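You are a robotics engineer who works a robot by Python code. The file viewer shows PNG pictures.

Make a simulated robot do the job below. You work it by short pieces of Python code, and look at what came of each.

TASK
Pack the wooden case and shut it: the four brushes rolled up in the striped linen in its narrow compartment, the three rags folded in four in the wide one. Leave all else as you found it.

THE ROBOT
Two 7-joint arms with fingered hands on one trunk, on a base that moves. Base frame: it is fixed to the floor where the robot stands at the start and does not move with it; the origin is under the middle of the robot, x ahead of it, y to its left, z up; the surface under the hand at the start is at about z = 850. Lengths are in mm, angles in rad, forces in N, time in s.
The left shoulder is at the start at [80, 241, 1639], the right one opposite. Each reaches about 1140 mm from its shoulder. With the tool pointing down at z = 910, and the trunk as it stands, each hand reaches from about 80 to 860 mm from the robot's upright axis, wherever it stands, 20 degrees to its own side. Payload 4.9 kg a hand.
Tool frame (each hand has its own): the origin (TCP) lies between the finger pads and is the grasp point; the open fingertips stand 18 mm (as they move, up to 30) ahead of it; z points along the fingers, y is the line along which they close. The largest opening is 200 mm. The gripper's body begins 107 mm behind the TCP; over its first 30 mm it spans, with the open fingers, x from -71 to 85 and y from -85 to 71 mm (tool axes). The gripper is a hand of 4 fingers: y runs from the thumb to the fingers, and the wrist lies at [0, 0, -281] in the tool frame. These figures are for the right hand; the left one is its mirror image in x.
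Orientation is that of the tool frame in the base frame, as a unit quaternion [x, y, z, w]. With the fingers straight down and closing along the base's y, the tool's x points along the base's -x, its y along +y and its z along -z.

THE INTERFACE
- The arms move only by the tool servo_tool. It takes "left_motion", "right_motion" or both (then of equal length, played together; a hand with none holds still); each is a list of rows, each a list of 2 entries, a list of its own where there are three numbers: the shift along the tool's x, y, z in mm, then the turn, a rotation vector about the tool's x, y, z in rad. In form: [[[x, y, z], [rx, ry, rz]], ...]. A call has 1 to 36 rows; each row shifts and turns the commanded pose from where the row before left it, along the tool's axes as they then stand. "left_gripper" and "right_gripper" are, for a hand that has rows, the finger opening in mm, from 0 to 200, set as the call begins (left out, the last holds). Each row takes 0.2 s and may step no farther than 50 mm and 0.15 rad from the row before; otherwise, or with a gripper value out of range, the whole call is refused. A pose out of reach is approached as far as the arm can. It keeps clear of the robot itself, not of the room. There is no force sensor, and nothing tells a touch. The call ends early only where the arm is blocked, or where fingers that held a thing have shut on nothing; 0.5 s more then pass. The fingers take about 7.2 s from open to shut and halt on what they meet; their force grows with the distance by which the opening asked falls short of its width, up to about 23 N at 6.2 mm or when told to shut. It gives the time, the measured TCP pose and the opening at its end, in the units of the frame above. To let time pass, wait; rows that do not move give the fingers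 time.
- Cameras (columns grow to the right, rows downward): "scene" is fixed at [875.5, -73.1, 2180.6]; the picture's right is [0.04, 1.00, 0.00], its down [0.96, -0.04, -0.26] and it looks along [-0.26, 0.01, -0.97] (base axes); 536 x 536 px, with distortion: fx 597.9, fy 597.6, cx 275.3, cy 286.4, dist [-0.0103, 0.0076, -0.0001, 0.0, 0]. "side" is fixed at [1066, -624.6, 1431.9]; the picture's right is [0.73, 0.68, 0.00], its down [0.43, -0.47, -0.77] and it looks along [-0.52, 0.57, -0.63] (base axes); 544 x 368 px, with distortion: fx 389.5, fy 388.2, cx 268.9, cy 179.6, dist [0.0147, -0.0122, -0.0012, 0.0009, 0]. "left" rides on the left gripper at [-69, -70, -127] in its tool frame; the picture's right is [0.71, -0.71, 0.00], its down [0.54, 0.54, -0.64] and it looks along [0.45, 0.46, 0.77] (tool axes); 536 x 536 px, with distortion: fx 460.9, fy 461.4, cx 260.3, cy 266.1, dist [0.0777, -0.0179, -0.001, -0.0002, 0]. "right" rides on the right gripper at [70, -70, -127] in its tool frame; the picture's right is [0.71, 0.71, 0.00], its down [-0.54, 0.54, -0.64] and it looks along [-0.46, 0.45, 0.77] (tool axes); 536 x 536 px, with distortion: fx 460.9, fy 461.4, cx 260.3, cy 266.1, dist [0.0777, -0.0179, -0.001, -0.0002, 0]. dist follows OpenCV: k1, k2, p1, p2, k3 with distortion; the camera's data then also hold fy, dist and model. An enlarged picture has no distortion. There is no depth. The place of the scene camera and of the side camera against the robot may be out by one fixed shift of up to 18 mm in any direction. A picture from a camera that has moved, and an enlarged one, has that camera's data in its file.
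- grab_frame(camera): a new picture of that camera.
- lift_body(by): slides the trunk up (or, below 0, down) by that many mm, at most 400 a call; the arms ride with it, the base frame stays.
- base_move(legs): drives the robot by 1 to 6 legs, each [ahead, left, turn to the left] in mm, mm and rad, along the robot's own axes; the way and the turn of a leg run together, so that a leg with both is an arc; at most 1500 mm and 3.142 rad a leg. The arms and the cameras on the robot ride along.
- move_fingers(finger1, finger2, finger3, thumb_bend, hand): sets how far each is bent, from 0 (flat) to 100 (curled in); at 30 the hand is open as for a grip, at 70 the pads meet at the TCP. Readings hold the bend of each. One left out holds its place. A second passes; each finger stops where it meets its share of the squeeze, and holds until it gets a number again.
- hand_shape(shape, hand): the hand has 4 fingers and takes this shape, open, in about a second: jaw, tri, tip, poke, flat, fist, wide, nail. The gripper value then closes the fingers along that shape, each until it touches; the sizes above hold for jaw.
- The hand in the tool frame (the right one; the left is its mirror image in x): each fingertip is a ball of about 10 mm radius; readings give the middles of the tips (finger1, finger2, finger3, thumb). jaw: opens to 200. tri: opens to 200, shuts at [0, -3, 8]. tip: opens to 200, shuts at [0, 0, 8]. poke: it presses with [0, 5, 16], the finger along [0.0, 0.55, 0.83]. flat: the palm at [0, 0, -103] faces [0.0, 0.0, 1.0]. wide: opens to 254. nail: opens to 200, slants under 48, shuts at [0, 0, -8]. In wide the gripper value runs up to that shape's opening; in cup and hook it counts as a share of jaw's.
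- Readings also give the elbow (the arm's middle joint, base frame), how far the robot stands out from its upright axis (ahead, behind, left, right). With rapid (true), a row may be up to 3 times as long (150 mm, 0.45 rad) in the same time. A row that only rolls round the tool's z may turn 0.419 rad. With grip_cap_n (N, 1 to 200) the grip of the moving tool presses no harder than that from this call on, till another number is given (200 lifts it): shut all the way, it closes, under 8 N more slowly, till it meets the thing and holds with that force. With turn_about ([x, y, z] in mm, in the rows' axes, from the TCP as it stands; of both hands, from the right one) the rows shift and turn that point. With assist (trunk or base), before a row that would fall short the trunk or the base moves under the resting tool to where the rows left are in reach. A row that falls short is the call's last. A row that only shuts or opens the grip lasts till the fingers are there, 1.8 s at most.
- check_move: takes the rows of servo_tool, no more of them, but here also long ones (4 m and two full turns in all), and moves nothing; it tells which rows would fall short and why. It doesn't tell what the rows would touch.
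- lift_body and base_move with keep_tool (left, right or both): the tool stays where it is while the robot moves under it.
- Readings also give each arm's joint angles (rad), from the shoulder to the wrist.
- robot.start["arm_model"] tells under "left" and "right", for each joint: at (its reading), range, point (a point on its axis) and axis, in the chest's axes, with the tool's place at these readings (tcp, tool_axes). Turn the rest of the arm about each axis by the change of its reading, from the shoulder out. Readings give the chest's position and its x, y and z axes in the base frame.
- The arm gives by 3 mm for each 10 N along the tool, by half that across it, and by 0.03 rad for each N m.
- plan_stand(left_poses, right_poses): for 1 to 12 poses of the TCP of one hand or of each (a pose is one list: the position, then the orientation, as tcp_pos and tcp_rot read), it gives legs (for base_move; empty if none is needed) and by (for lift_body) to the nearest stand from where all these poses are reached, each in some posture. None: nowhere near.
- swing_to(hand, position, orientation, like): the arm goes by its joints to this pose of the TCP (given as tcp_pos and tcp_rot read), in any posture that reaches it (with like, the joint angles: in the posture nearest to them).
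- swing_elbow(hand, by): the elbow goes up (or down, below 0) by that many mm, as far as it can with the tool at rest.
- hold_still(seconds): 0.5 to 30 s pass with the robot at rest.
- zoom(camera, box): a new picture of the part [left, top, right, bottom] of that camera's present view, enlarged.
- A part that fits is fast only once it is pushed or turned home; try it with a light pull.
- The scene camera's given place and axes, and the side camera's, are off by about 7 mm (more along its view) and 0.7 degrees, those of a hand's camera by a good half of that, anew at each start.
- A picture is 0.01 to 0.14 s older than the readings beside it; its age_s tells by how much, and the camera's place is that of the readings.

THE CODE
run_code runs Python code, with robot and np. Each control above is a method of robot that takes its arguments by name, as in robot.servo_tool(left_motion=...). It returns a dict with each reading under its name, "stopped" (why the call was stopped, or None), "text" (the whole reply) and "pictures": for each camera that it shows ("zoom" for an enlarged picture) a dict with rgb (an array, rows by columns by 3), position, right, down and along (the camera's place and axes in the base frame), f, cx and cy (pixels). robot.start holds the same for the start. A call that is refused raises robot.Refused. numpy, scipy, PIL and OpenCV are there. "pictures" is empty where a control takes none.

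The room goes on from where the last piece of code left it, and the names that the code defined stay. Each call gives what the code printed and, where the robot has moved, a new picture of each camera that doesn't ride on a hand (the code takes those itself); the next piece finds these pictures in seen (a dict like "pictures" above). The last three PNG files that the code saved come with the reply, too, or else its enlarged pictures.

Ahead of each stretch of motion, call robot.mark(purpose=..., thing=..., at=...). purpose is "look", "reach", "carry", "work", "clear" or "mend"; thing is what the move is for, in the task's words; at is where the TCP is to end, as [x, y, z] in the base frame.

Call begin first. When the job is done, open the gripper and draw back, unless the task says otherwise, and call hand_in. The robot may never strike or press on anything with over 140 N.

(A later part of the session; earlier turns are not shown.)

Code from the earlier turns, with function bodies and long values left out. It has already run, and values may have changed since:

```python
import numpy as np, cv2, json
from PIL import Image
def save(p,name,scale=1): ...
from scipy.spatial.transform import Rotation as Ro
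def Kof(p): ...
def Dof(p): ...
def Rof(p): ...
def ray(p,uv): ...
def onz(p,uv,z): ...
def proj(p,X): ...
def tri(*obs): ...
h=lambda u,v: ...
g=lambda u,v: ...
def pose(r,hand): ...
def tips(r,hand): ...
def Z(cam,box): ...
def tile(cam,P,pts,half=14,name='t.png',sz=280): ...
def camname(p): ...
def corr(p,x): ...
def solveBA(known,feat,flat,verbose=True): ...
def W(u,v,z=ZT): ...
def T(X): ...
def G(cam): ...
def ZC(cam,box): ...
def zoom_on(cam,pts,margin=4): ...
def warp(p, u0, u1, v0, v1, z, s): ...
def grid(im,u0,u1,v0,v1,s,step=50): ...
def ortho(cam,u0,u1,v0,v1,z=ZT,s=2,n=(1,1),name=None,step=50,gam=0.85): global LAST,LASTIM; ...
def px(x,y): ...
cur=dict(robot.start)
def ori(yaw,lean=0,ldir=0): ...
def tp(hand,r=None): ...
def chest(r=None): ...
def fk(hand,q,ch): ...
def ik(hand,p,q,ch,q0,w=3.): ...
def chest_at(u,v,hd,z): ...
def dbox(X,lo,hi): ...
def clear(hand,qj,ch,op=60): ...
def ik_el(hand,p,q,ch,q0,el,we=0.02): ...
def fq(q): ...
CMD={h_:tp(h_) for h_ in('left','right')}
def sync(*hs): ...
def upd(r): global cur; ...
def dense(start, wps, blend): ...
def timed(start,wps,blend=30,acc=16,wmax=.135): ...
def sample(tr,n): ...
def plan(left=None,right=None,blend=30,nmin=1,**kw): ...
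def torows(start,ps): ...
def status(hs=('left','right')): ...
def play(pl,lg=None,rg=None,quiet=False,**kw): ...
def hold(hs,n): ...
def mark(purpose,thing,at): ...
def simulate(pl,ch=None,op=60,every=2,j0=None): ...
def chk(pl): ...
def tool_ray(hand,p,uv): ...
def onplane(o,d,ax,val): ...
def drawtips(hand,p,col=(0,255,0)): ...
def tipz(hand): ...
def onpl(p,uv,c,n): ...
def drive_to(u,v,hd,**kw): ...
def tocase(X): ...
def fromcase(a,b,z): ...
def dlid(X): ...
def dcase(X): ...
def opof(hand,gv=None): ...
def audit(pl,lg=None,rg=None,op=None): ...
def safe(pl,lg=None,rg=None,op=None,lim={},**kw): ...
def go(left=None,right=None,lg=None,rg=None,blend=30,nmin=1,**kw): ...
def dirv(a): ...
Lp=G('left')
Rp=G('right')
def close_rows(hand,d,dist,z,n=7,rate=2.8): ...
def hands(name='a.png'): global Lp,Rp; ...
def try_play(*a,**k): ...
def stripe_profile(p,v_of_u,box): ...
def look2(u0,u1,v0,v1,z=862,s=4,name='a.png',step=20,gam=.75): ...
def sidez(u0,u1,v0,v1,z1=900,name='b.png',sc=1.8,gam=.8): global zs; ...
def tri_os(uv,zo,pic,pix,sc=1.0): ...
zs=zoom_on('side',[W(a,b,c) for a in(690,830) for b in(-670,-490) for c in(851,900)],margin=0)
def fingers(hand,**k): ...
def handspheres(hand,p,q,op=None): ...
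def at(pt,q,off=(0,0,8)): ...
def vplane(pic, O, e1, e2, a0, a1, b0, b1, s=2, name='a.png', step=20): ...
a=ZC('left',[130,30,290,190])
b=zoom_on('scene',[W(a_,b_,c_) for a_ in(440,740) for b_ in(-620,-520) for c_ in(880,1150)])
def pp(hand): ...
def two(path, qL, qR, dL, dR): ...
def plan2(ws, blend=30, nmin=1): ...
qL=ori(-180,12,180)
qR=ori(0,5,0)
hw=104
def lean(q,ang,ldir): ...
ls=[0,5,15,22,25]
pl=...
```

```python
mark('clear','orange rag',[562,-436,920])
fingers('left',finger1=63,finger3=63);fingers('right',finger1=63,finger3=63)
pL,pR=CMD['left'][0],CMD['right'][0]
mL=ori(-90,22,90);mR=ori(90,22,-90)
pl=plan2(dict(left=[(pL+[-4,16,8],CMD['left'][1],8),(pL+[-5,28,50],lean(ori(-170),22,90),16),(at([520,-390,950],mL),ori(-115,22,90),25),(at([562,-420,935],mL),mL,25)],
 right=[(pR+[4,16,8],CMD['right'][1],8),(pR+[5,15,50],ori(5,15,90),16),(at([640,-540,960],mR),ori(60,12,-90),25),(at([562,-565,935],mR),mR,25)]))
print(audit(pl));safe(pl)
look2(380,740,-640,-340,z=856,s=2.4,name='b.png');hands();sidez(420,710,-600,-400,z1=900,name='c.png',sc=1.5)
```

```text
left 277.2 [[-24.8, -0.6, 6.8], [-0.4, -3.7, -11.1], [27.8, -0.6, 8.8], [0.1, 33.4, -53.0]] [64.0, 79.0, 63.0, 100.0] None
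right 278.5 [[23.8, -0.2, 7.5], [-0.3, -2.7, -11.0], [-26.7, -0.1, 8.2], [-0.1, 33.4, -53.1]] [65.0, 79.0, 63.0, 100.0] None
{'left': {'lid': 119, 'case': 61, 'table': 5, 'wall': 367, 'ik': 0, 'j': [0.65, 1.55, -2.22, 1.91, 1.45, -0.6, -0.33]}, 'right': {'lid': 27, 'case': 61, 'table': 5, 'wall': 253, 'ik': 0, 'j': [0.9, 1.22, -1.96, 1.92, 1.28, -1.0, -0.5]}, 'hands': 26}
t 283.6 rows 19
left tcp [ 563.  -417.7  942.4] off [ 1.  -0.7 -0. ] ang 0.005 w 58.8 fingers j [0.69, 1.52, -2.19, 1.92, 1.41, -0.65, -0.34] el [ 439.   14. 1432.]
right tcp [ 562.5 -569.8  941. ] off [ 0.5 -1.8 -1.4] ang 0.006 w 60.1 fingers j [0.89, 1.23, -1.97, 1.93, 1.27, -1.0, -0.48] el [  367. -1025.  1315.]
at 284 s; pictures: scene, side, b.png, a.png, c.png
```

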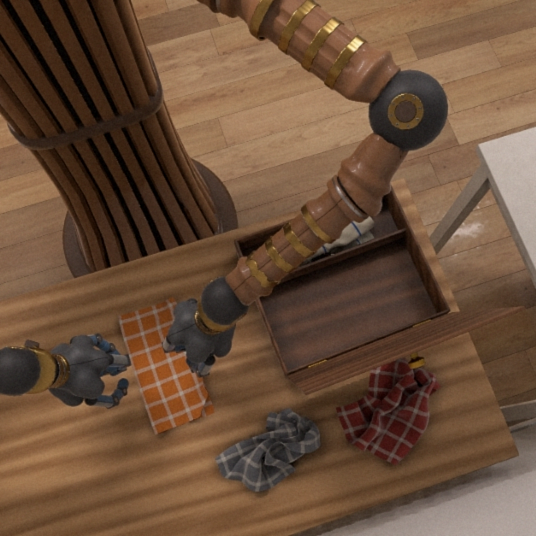

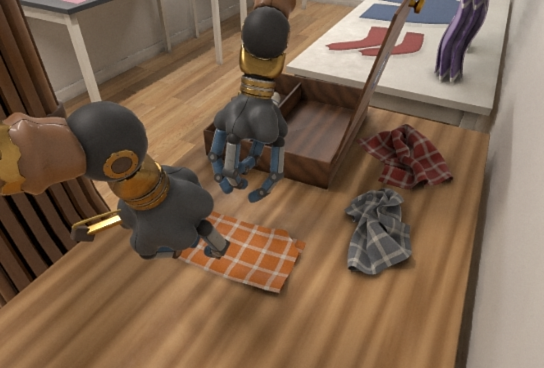

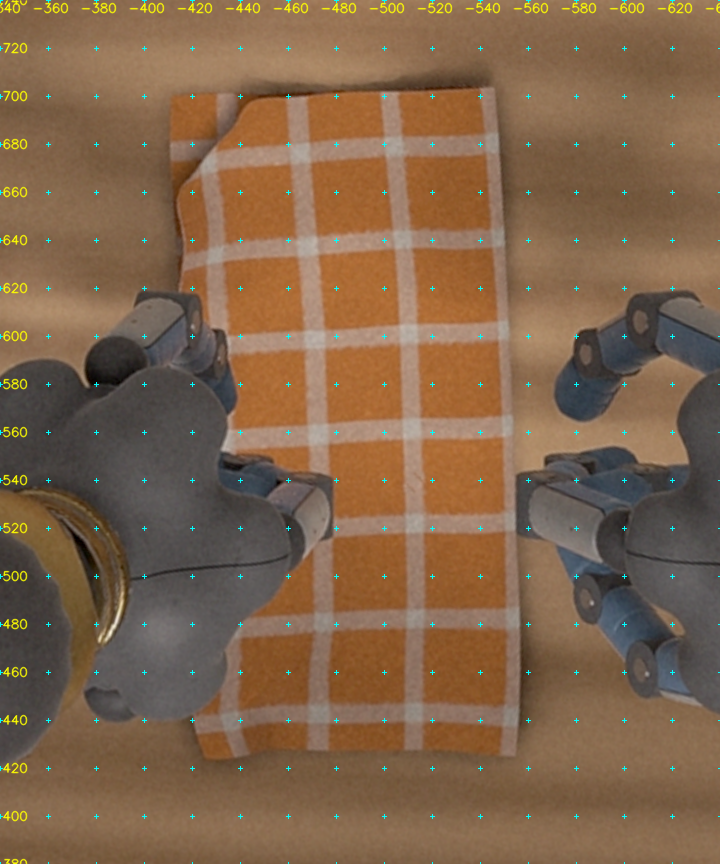

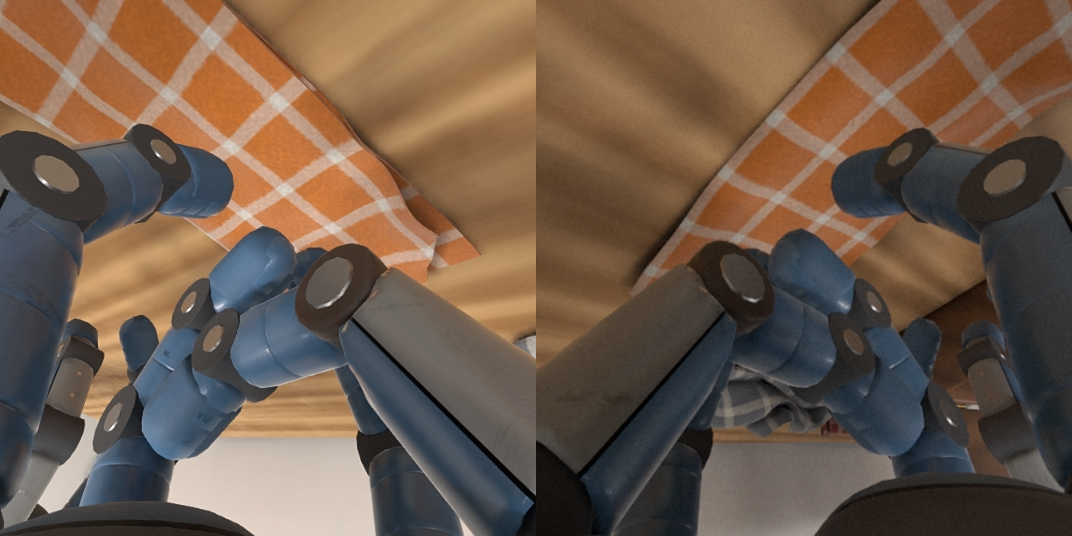

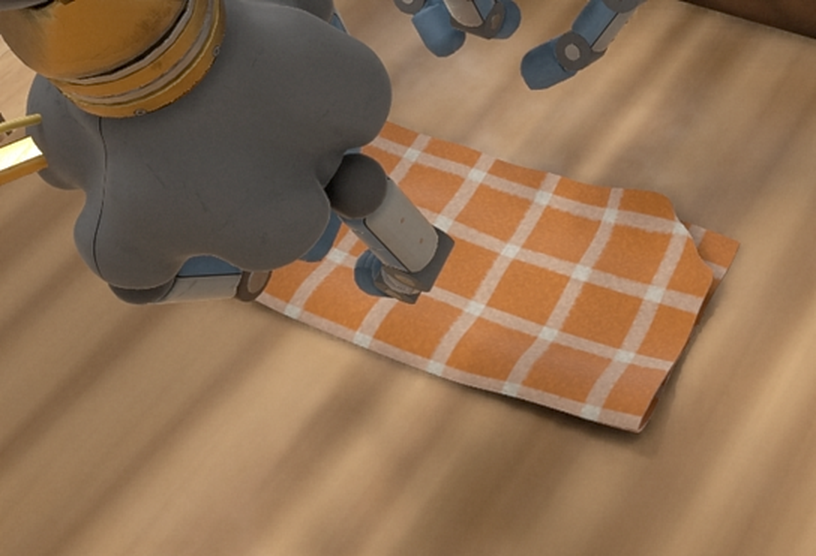

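```python
a=ZC('left',[360,160,490,290]);b=zoom_on('side',[W(a_,b_,c_) for a_ in(660,705) for b_ in(-460,-405) for c_ in(851,875)])
Image.fromarray(a['rgb']).resize((800,800)).save('a.png');save(b,'b.png',1.5)
print(tri_os((657,-414),856,Lp,(405,200)),tri_os((698,-445),856,Lp,(436,243)),tri_os((701,-411),856,Lp,(480,254)))
```

```text
(array([ 651.4, -421.6,  842.5]), [7.6, 7.6]) (array([ 697.6, -444.1,  832.1]), [3.8, 3.8]) (array([ 700.2, -412.2,  850.3]), [0.8, 0.8])
at 284 s; pictures: a.png, b.png
```

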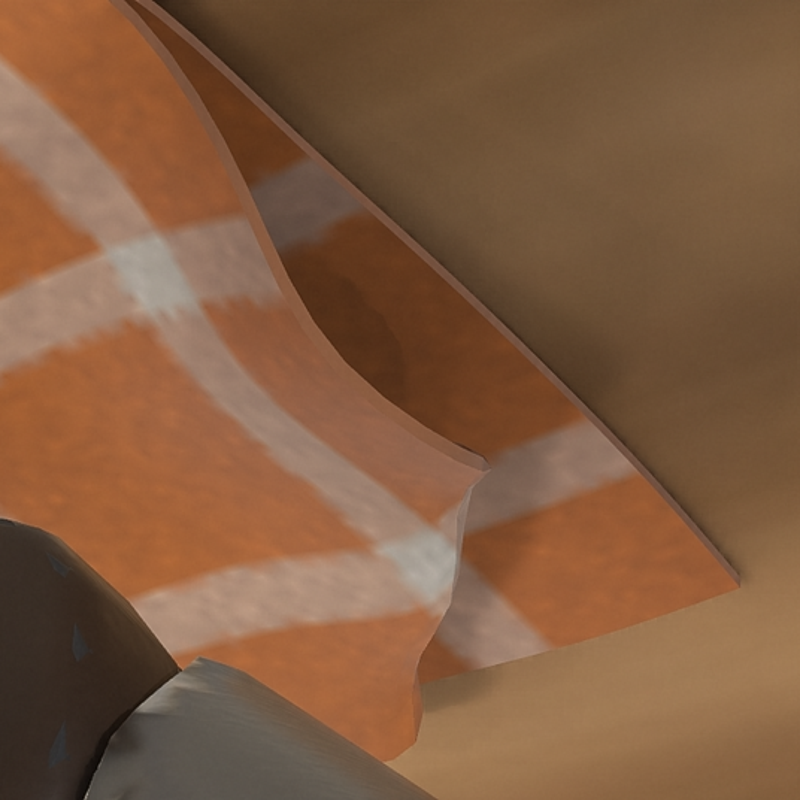

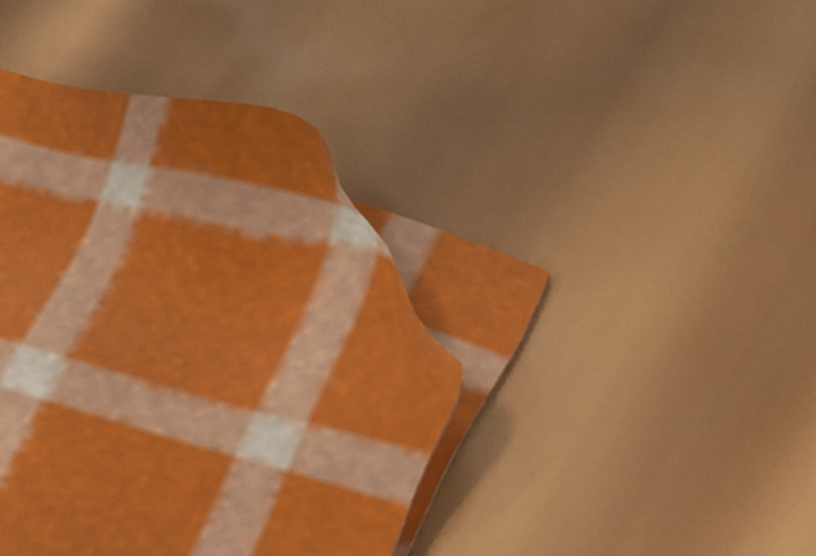

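```python
mL=ori(-87.7,22,92.3);mR=ori(92.3,22,-87.7)
gL=np.array([563,-431,0.]);gR=np.array([566,-539,0.])
mark('reach','orange rag',[563,-428,868])
pl=plan2(dict(left=[(at(gL+[0,0,885],mL),mL,14),(at(gL+[0,0,860.5],mL),mL,6)],right=[(at(gR+[0,0,885],mR),mR,14),(at(gR+[0,0,861],mR),mR,6)]),blend=10)
print(audit(pl));safe(pl)
print(tipz('left'),tipz('right'));hands('b.png')
mark('work','orange rag',[563,-428,868])
fingers('left',finger1=73,finger3=73);fingers('right',finger1=73,finger3=73);try_play(hold(['left','right'],2))
print(cur['left_fingertips'],cur['right_fingertips']);hands();sidez(420,710,-600,-400,z1=900,name='c.png',sc=1.5)
```

```text
{'left': {'lid': 115, 'case': 57, 'table': 0, 'wall': 367, 'ik': 0, 'j': [0.64, 1.39, -2.25, 1.79, 1.32, -0.6, -0.29]}, 'right': {'lid': 275, 'case': 246, 'table': 1, 'wall': 363, 'ik': 0, 'j': [0.81, 1.13, -2.02, 1.76, 1.24, -0.93, -0.57]}, 'hands': 19}
t 285.9 rows 9
left tcp [ 563.4 -428.   870.5] off [0.5 0.  2.6] ang 0.007 w 58.4 fingers j [0.64, 1.4, -2.25, 1.8, 1.32, -0.6, -0.29] el [ 441.   -7. 1377.]
right tcp [ 566.4 -543.3  869.6] off [ 0.3 -1.3  1.2] ang 0.003 w 58.8 fingers j [0.81, 1.14, -2.02, 1.78, 1.24, -0.92, -0.56] el [ 377. -988. 1276.]
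[[ 537.5 -432.1  864.9]
 [ 563.7 -420.8  880.1]
 [ 589.8 -430.4  864.7]
 [ 563.9 -439.   932.2]] [[ 540.4 -539.9  863.3]
 [ 567.  -549.9  878.8]
 [ 592.9 -539.2  861.9]
 [ 566.1 -532.4  931.4]]
left 287.2 [[-10.3, 1.3, 7.9], [0.6, -3.0, -11.6], [10.3, 0.8, 6.4], [0.1, 33.4, -53.0]] [70.0, 79.0, 70.0, 100.0] None
right 288.5 [[10.3, 1.3, 6.6], [-0.3, -2.7, -11.0], [-10.0, 0.6, 7.1], [-0.1, 33.4, -53.1]] [71.0, 79.0, 70.0, 100.0] None
t 289.0 rows 2
left tcp [ 564.  -428.2  869.9] off [ 1.2 -0.1  2. ] ang 0.006 w 53.1 fingers j [0.64, 1.4, -2.25, 1.8, 1.32, -0.6, -0.3] el [ 441.   -7. 1377.]
right tcp [ 566.7 -543.   868.9] off [ 0.6 -1.   0.5] ang 0.005 w 53.8 fingers j [0.82, 1.14, -2.02, 1.78, 1.24, -0.92, -0.56] el [ 377. -988. 1276.]
[[-10.3, 1.3, 7.9], [0.6, -3.0, -11.6], [11.1, 1.5, 7.6], [0.1, 33.4, -53.0]] [[9.9, 0.7, 7.0], [-0.3, -2.7, -11.0], [-8.4, 1.3, 6.6], [-0.1, 33.4, -53.1]]
at 289 s; pictures: scene, side, b.png, a.png, c.png
```

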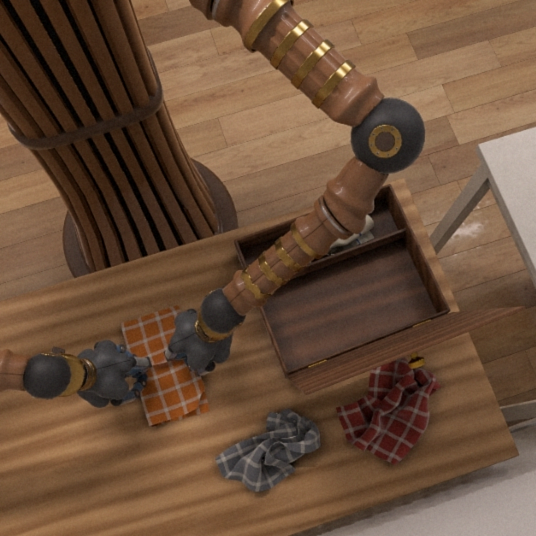

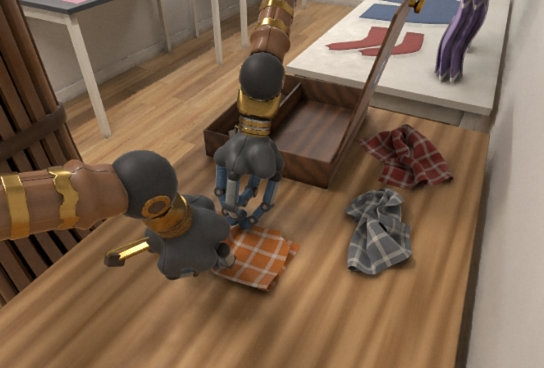

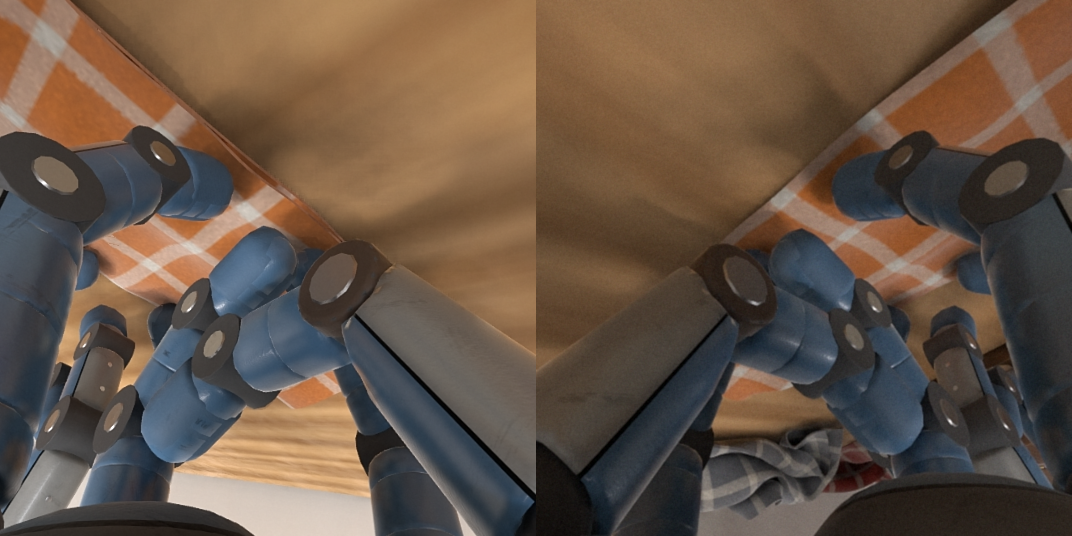

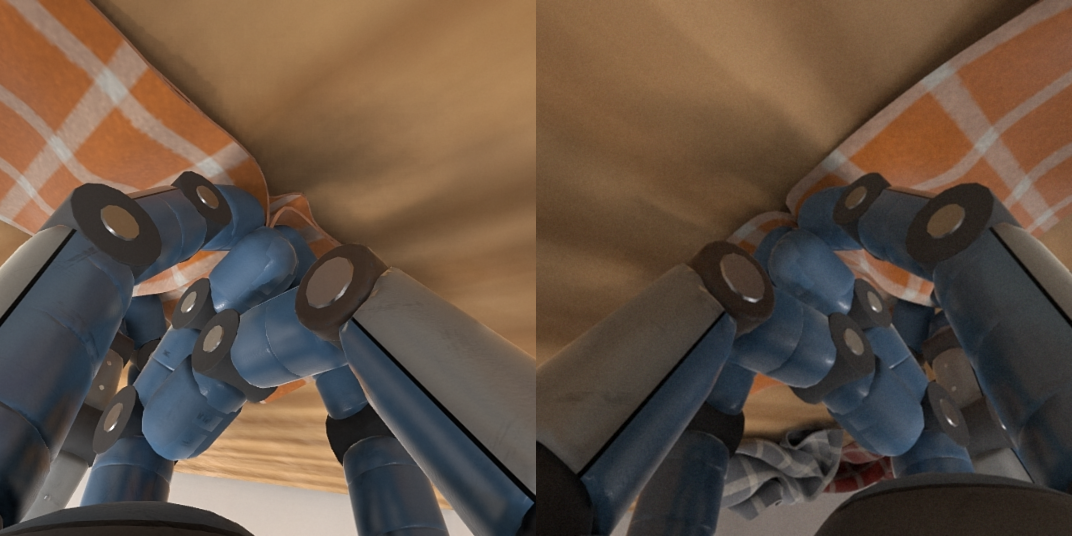

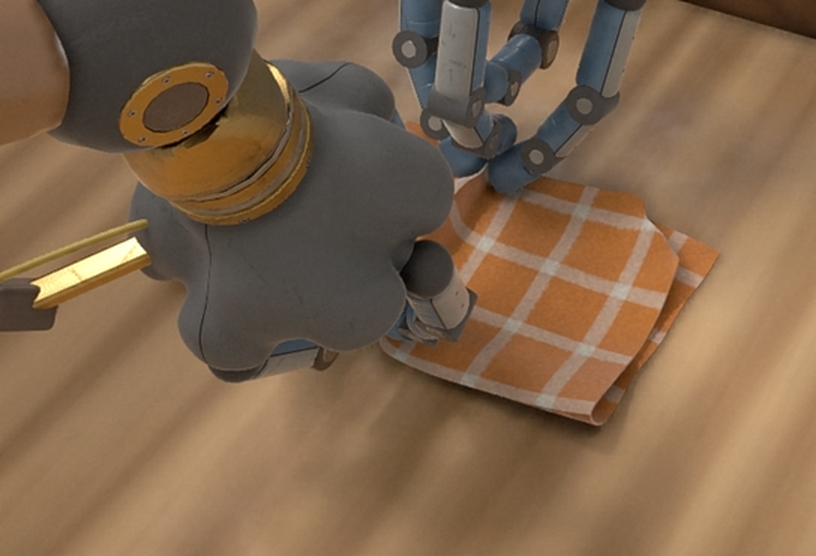

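```python
mark('work','orange rag',[563,-428,950])
pL,pR=CMD['left'][0],CMD['right'][0]
safe(plan2(dict(left=[(pL+[0,0,20],mL,6),(pL+[0,1,75],mL,14)],right=[(pR+[0,0,20],mR,6),(pR+[0,0,75],mR,14)])))
print(cur['left_fingertips'],cur['right_fingertips']);hands();sidez(450,690,-600,-400,z1=950,name='c.png',sc=1.5)
```

```text
t 291.2 rows 8
left tcp [ 563.7 -427.1  942.6] off [ 0.8 -0.1 -0.3] ang 0.007 w 54.6 fingers j [0.68, 1.51, -2.18, 1.93, 1.37, -0.66, -0.26] el [ 441.   10. 1427.]
right tcp [ 567.1 -543.4  941.5] off [ 1.  -1.4 -1.9] ang 0.003 w 54.0 fingers j [0.83, 1.23, -1.95, 1.9, 1.29, -1.0, -0.49] el [  385. -1006.  1314.]
[[-9.5, 0.8, 6.8], [0.6, -3.0, -11.6], [8.5, 0.2, 7.5], [0.1, 33.4, -53.0]] [[9.7, -0.4, 6.7], [-0.3, -2.7, -11.0], [-8.4, 1.3, 6.6], [-0.1, 33.4, -53.1]]
at 292 s; pictures: scene, side, a.png, c.png
```

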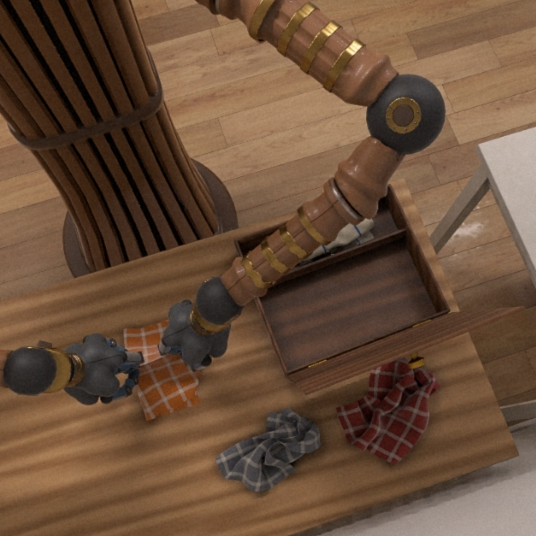

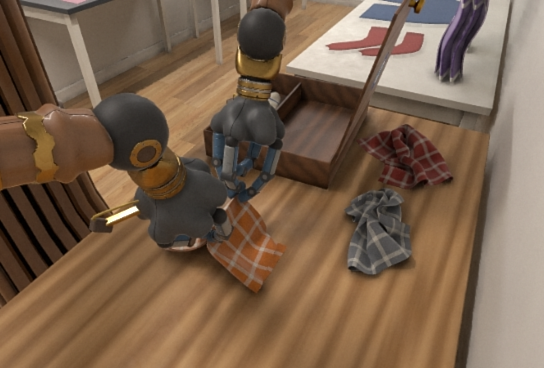

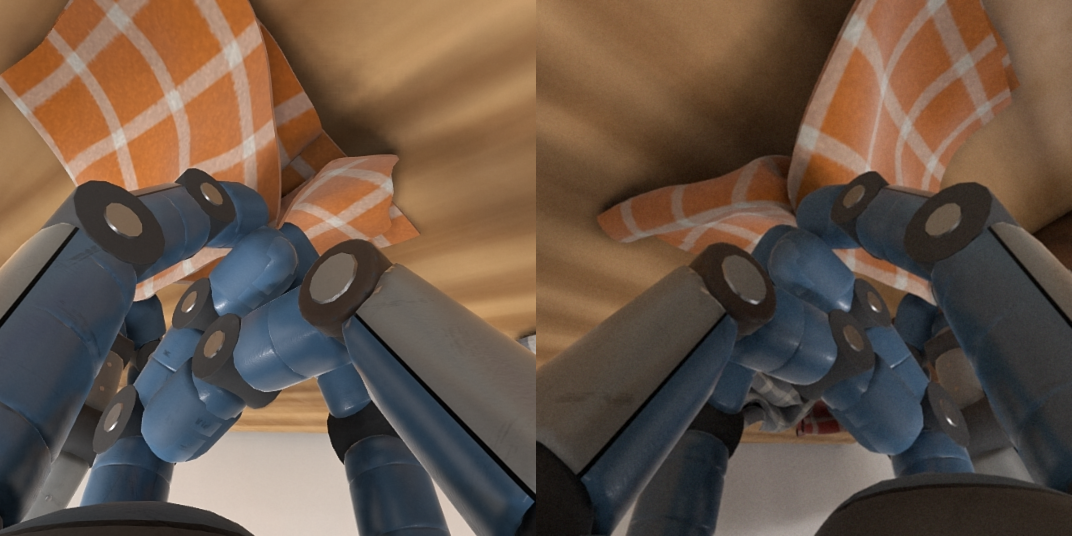

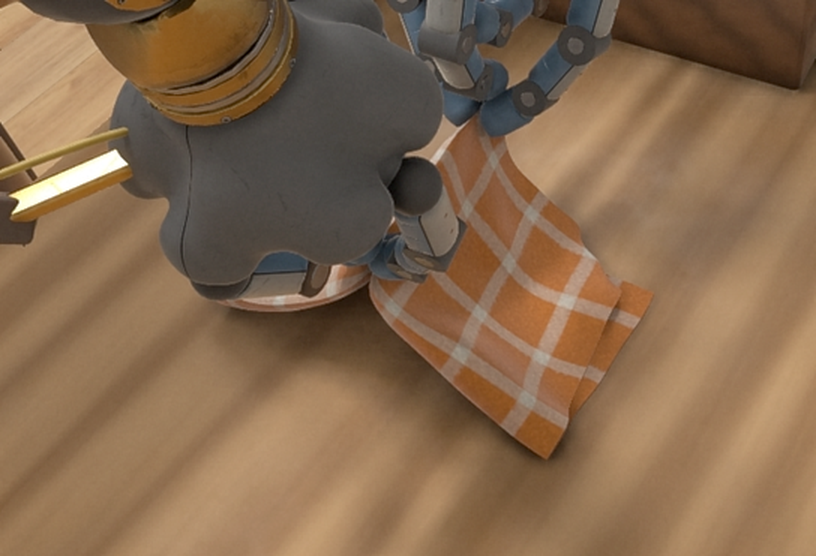

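```python
a=ZC('left',[220,0,460,240]);save(a,'a.png',1.4)
for v_ in(-420,-430):
    print([onpl(Lp,uv,np.array([0,v_,0]),np.array([0,1.,0])).round().tolist() for uv in [(262,18),(290,70),(320,118),(328,135),(345,155),(397,205),(420,235)]])
```

```text
[[524.0, -420.0, 861.0], [544.0, -420.0, 870.0], [565.0, -420.0, 876.0], [571.0, -420.0, 879.0], [583.0, -420.0, 880.0], [623.0, -420.0, 876.0], [644.0, -420.0, 878.0]]
[[528.0, -430.0, 844.0], [549.0, -430.0, 853.0], [572.0, -430.0, 860.0], [579.0, -430.0, 864.0], [593.0, -430.0, 865.0], [636.0, -430.0, 860.0], [659.0, -430.0, 863.0]]
at 295 s; pictures: a.png
```

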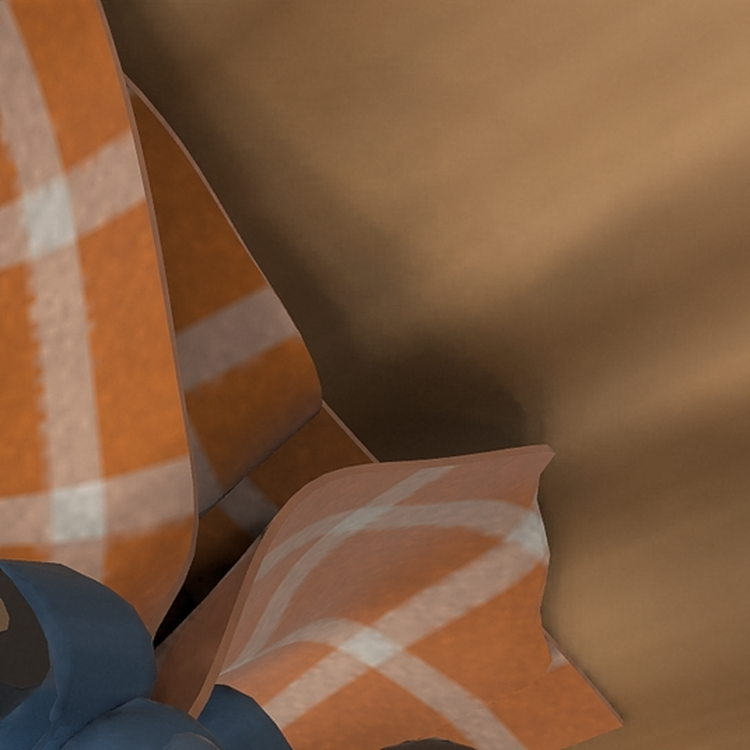

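```python
Lp0=Lp
mark('mend','orange rag',[570,-446,892])
go(left=[(at([566,-436,910],mL),mL,10),(at([572,-449,885],mL),mL,8)],blend=10)
hands();a=ZC('left',[200,60,440,300]);save(a,'b.png',1.4)
```

```text
t 297.1 rows 7
left tcp [ 572.9 -446.7  892. ] off [ 1.  -0.7 -0.4] ang 0.006 w 53.8 fingers j [0.61, 1.42, -2.21, 1.82, 1.32, -0.62, -0.26] el [ 450.  -17. 1388.]
at 298 s; pictures: scene, side, a.png, b.png
```

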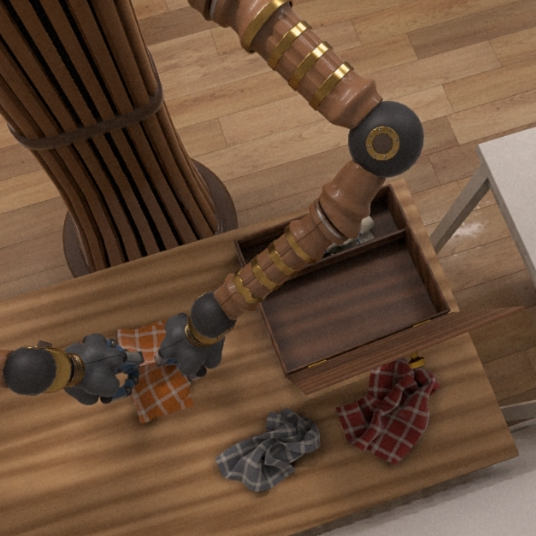

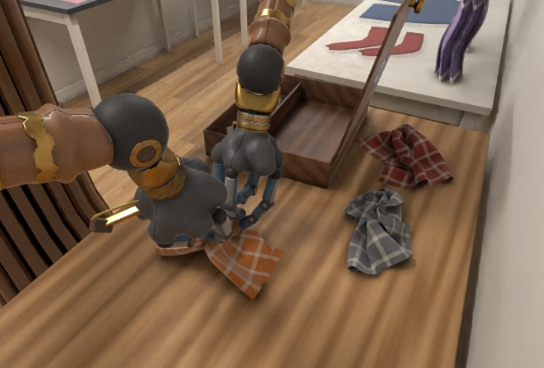

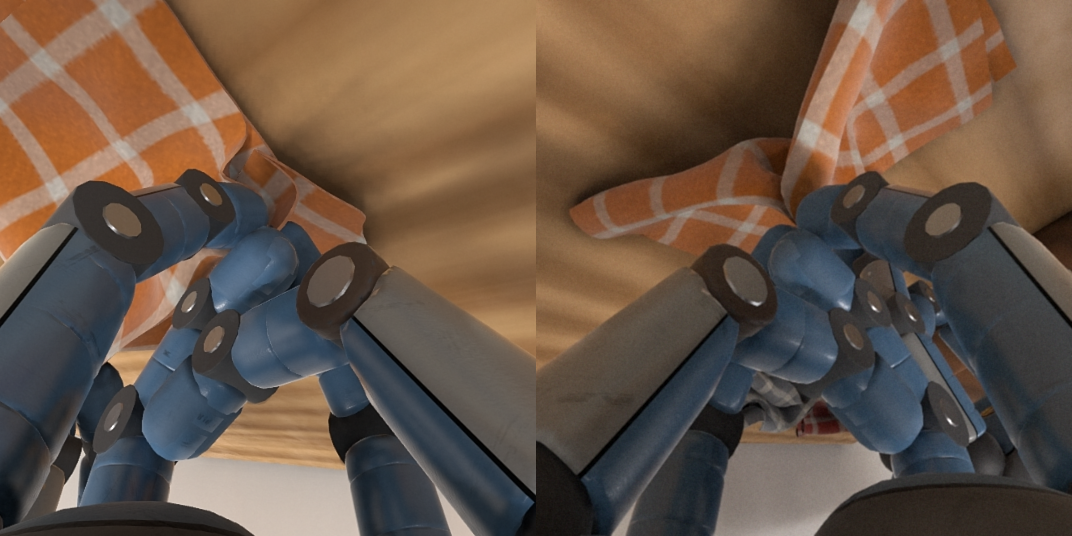

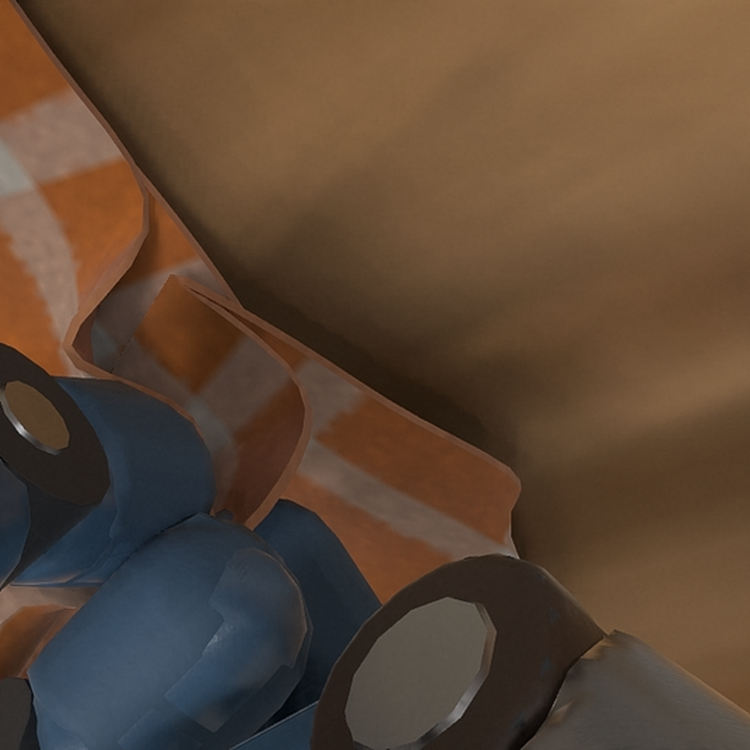

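```python
status()
look2(380,760,-680,-330,z=860,s=2.2,name='a.png')
sidez(380,760,-680,-330,960,'b.png',3)
hands('c.png')
```

```text
left tcp [ 572.9 -446.7  892. ] off [ 1.  -0.7 -0.4] ang 0.006 w 53.8 fingers j [0.61, 1.42, -2.21, 1.82, 1.32, -0.62, -0.26] el [ 450.  -17. 1388.]
right tcp [ 567.  -543.4  941.2] off [ 0.9 -1.4 -2.2] ang 0.003 w 54.2 fingers j [0.83, 1.23, -1.96, 1.9, 1.29, -1.0, -0.49] el [  385. -1006.  1315.]
at 298 s; pictures: a.png, b.png, c.png
```

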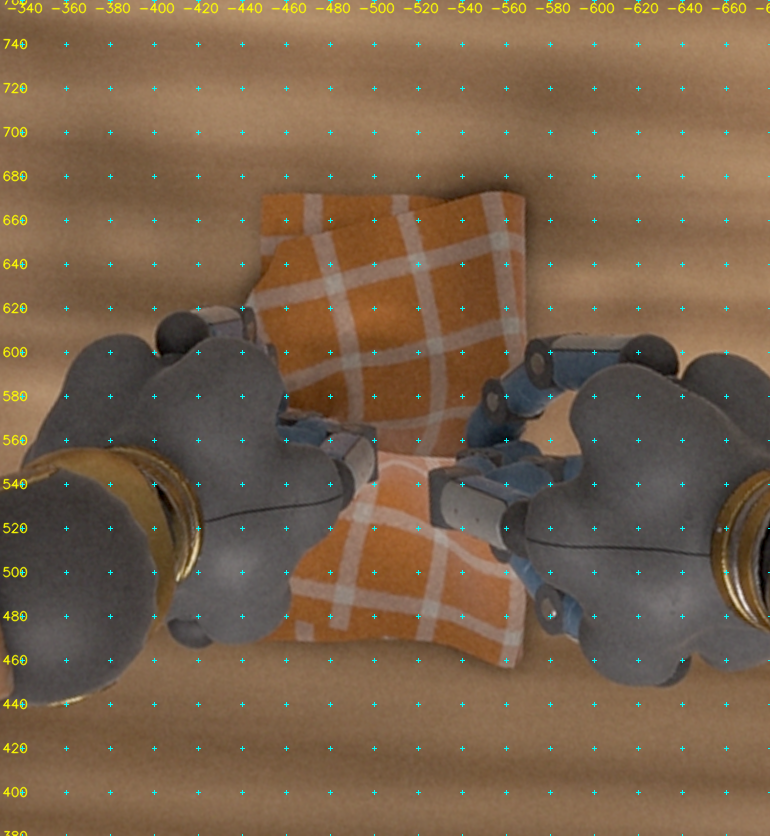

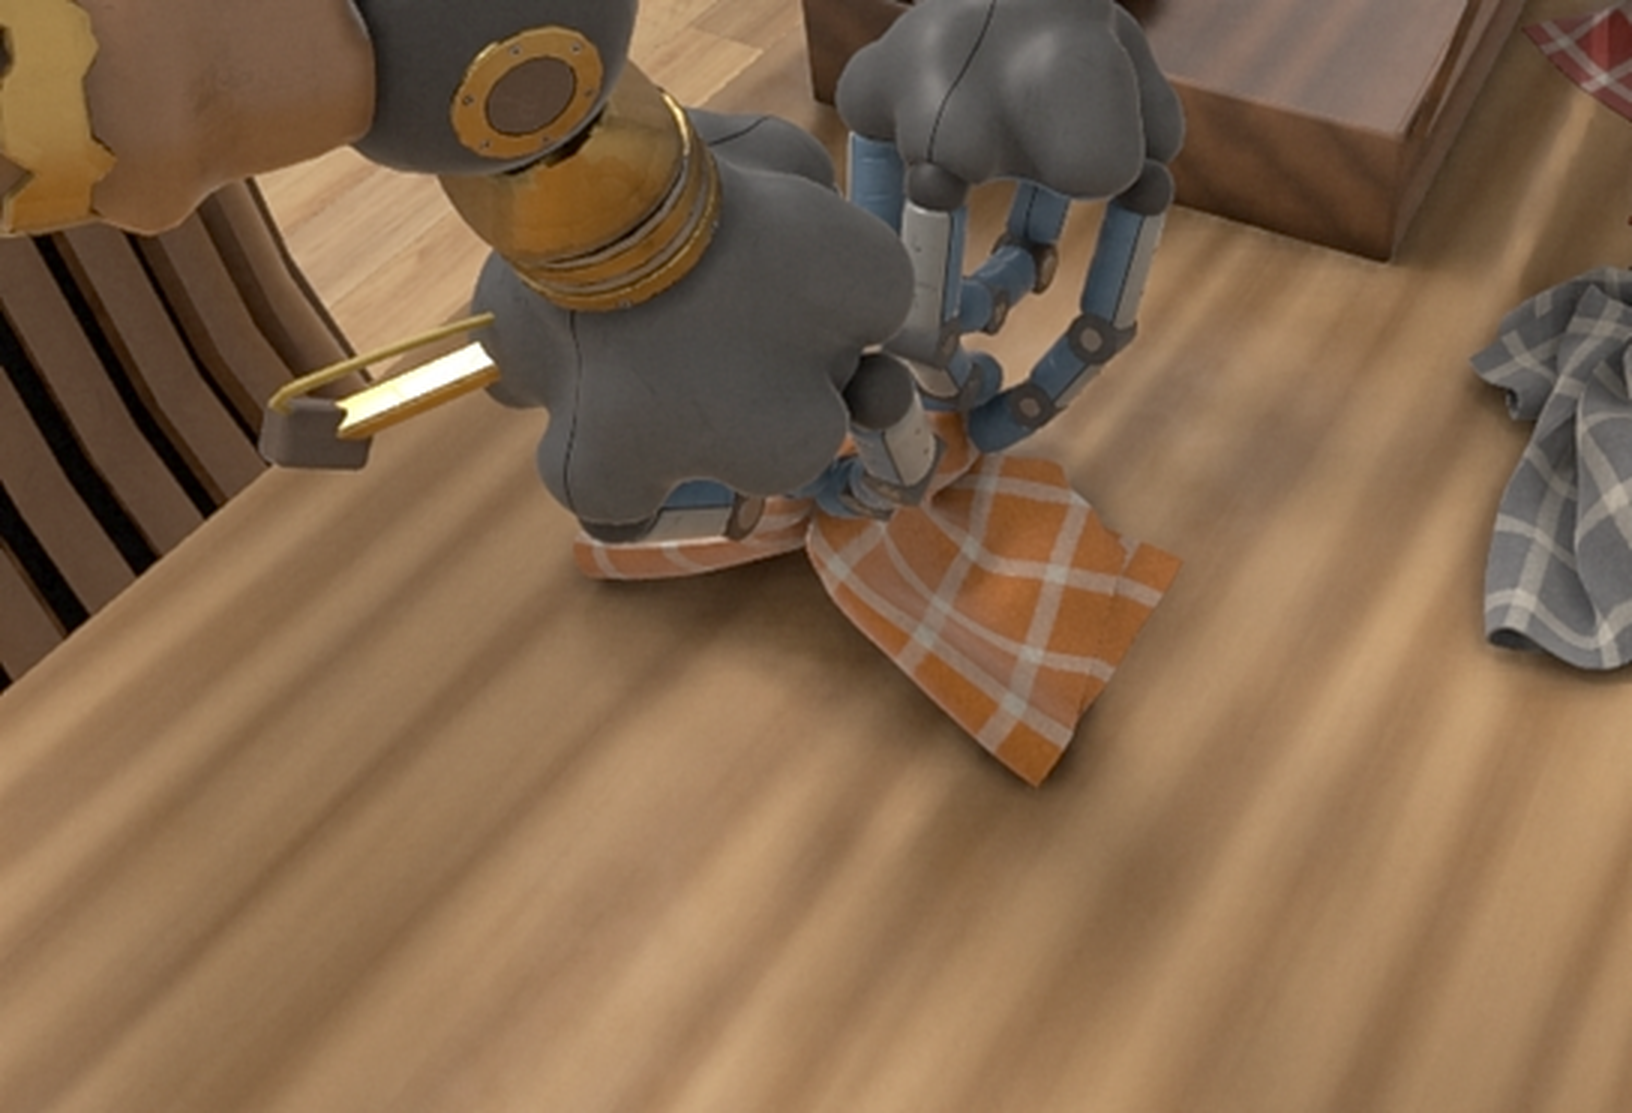

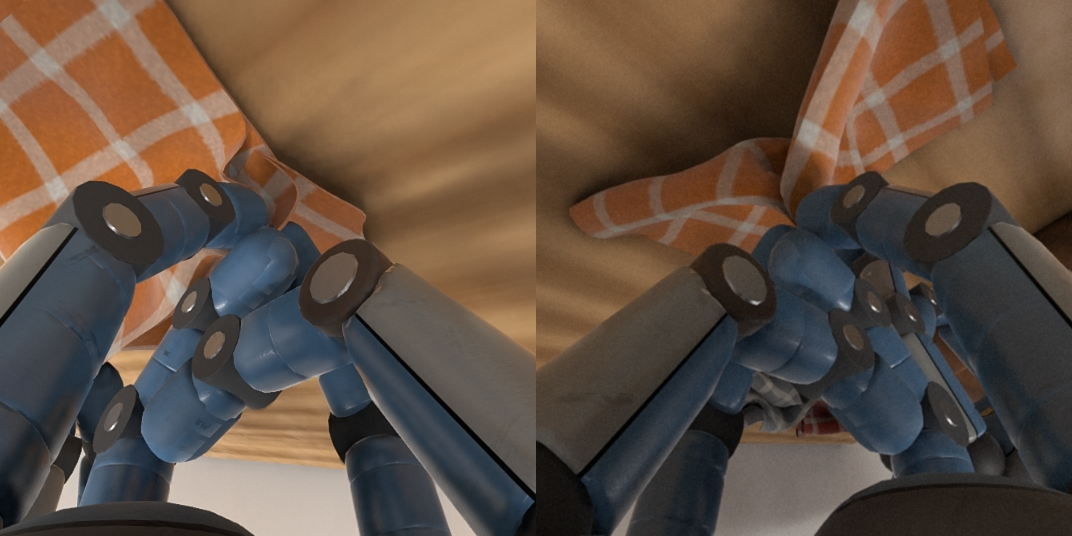

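```python
zl=ZC('left',[150,60,400,310]); save((255*(zl['rgb']/255.)**.7).astype(np.uint8),'a.png',1.8)
zr=ZC('right',[0,0,400,330]); save((255*(zr['rgb']/255.)**.6).astype(np.uint8),'b.png',1.8)
sidez(470,680,-500,-410,920,'c.png',2)
print(T(Lp['position']),T(Rp['position']))
print(tipz('left'),tipz('right'))
print(zl['rgb'].shape)
```

```text
[ 498.7 -337.9  983.4] [ 501.8 -660.6 1033.1]
[[ 563.5 -450.4  886. ]
 [ 573.1 -439.5  901.6]
 [ 582.6 -447.8  884.8]
 [ 573.2 -457.5  953.7]] [[ 557.2 -541.7  934.9]
 [ 567.5 -550.1  950.4]
 [ 576.3 -540.4  934.8]
 [ 566.7 -532.6 1003. ]]
(536, 536, 3)
at 298 s; pictures: a.png, b.png, c.png
```

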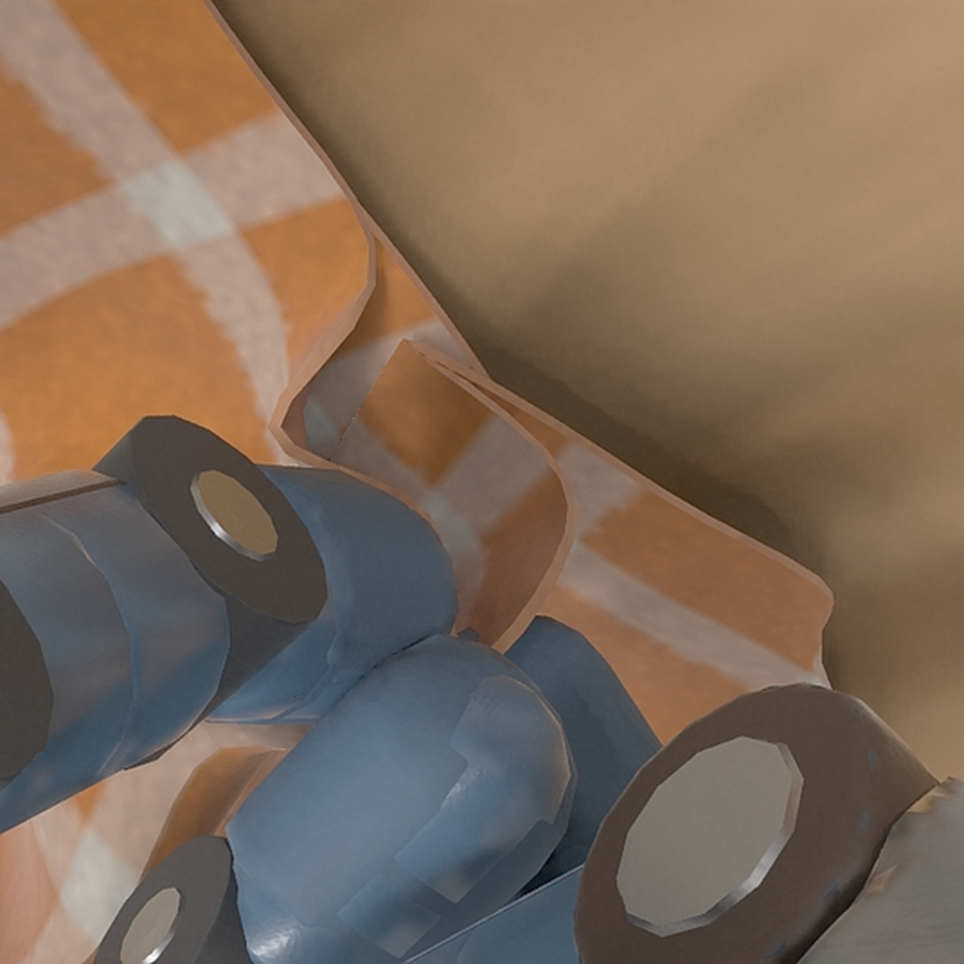

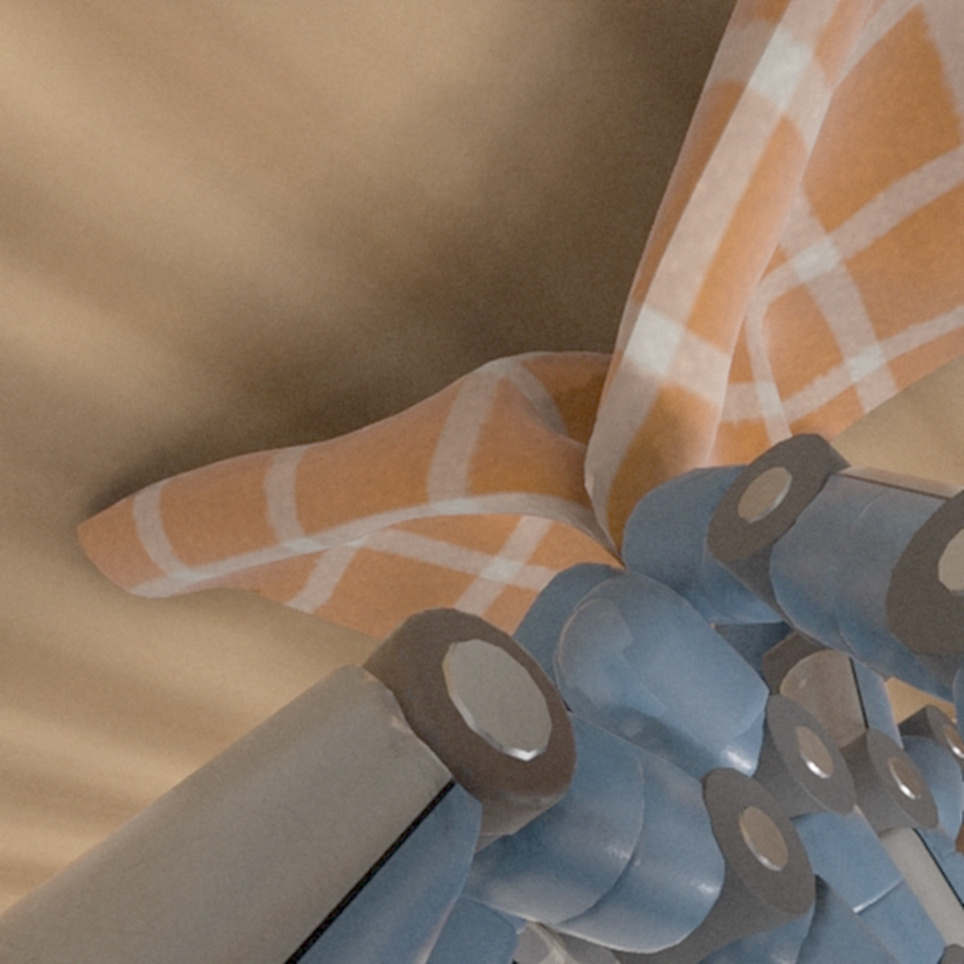

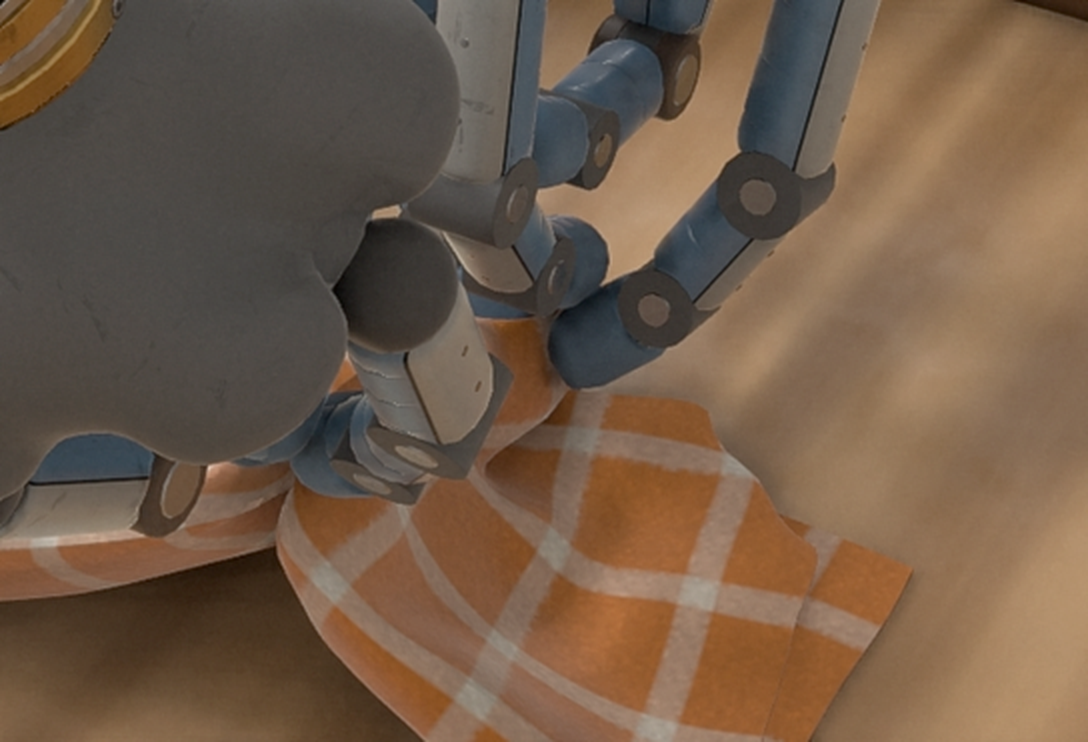

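```python
for nm,px in dict(a=(205,0),b=(355,200),c=(485,378),d=(408,340),e=(830,590),f=(570,500),g=(272,425),h=(375,270),i=(825,680),j=(640,480)).items():
    print(nm,[T(onz(zl,(px[0]/1.8,px[1]/1.8),z)).round(0) for z in (853,862,872,882)])
for nm,px in dict(dog=(710,410),dog2=(815,550),bc=(912,570),bedge=(790,520),e2=(575,392),ind=(480,468)).items():
    print(nm,[T(onz(zs,(px[0]/2,px[1]/2),z)).round(0) for z in (853,862,872,882)])
X,e=tri((zl,(830/1.8,590/1.8)),(zs,(710/2,410/2)));print(T(X),e)
X,e=tri((zl,(830/1.8,590/1.8)),(zs,(912/2,570/2)));print(T(X),e)
o=ortho(Lp,440,720,-560,-380,z=856,s=4,name='a.png',step=20,gam=.7)
```

```text
a [array([ 522., -440.,  853.]), array([ 521., -433.,  862.]), array([ 519., -425.,  872.]), array([ 517., -417.,  882.])]
b [array([ 544., -444.,  853.]), array([ 541., -436.,  862.]), array([ 537., -428.,  872.]), array([ 534., -420.,  882.])]
c [array([ 566., -448.,  853.]), array([ 562., -440.,  862.]), array([ 556., -432.,  872.]), array([ 551., -423.,  882.])]
d [array([ 559., -451.,  853.]), array([ 554., -444.,  862.]), array([ 550., -435.,  872.]), array([ 545., -426.,  882.])]
e [array([ 608., -435.,  853.]), array([ 600., -429.,  862.]), array([ 592., -421.,  872.]), array([ 584., -414.,  882.])]
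f [array([ 584., -452.,  853.]), array([ 578., -444.,  862.]), array([ 571., -435.,  872.]), array([ 565., -426.,  882.])]
g [array([ 559., -473.,  853.]), array([ 555., -464.,  862.]), array([ 550., -454.,  872.]), array([ 545., -443.,  882.])]
h [array([ 551., -448.,  853.]), array([ 547., -440.,  862.]), array([ 543., -432.,  872.]), array([ 539., -424.,  882.])]
i [array([ 620., -444.,  853.]), array([ 612., -437.,  862.]), array([ 602., -429.,  872.]), array([ 593., -421.,  882.])]
j [array([ 585., -443.,  853.]), array([ 579., -436.,  862.]), array([ 573., -428.,  872.]), array([ 566., -420.,  882.])]
dog [array([ 605., -429.,  853.]), array([ 609., -436.,  862.]), array([ 613., -445.,  872.]), array([ 617., -453.,  882.])]
dog2 [array([ 648., -458.,  853.]), array([ 651., -464.,  862.]), array([ 655., -472.,  872.]), array([ 658., -480.,  882.])]
bc [array([ 671., -453.,  853.]), array([ 674., -460.,  862.]), array([ 677., -468.,  872.]), array([ 680., -475.,  882.])]
bedge [array([ 638., -452.,  853.]), array([ 642., -459.,  862.]), array([ 645., -467.,  872.]), array([ 649., -475.,  882.])]
e2 [array([ 572., -439.,  853.]), array([ 576., -446.,  862.]), array([ 581., -454.,  872.]), array([ 586., -462.,  882.])]
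ind [array([ 564., -471.,  853.]), array([ 568., -478.,  862.]), array([ 573., -485.,  872.]), array([ 579., -493.,  882.])]
[ 605.6 -432.3  856.5] [0.7, 0.7]
[ 648.3 -446.6  826.5] [19.1, 19.1]
at 298 s; pictures: a.png
```

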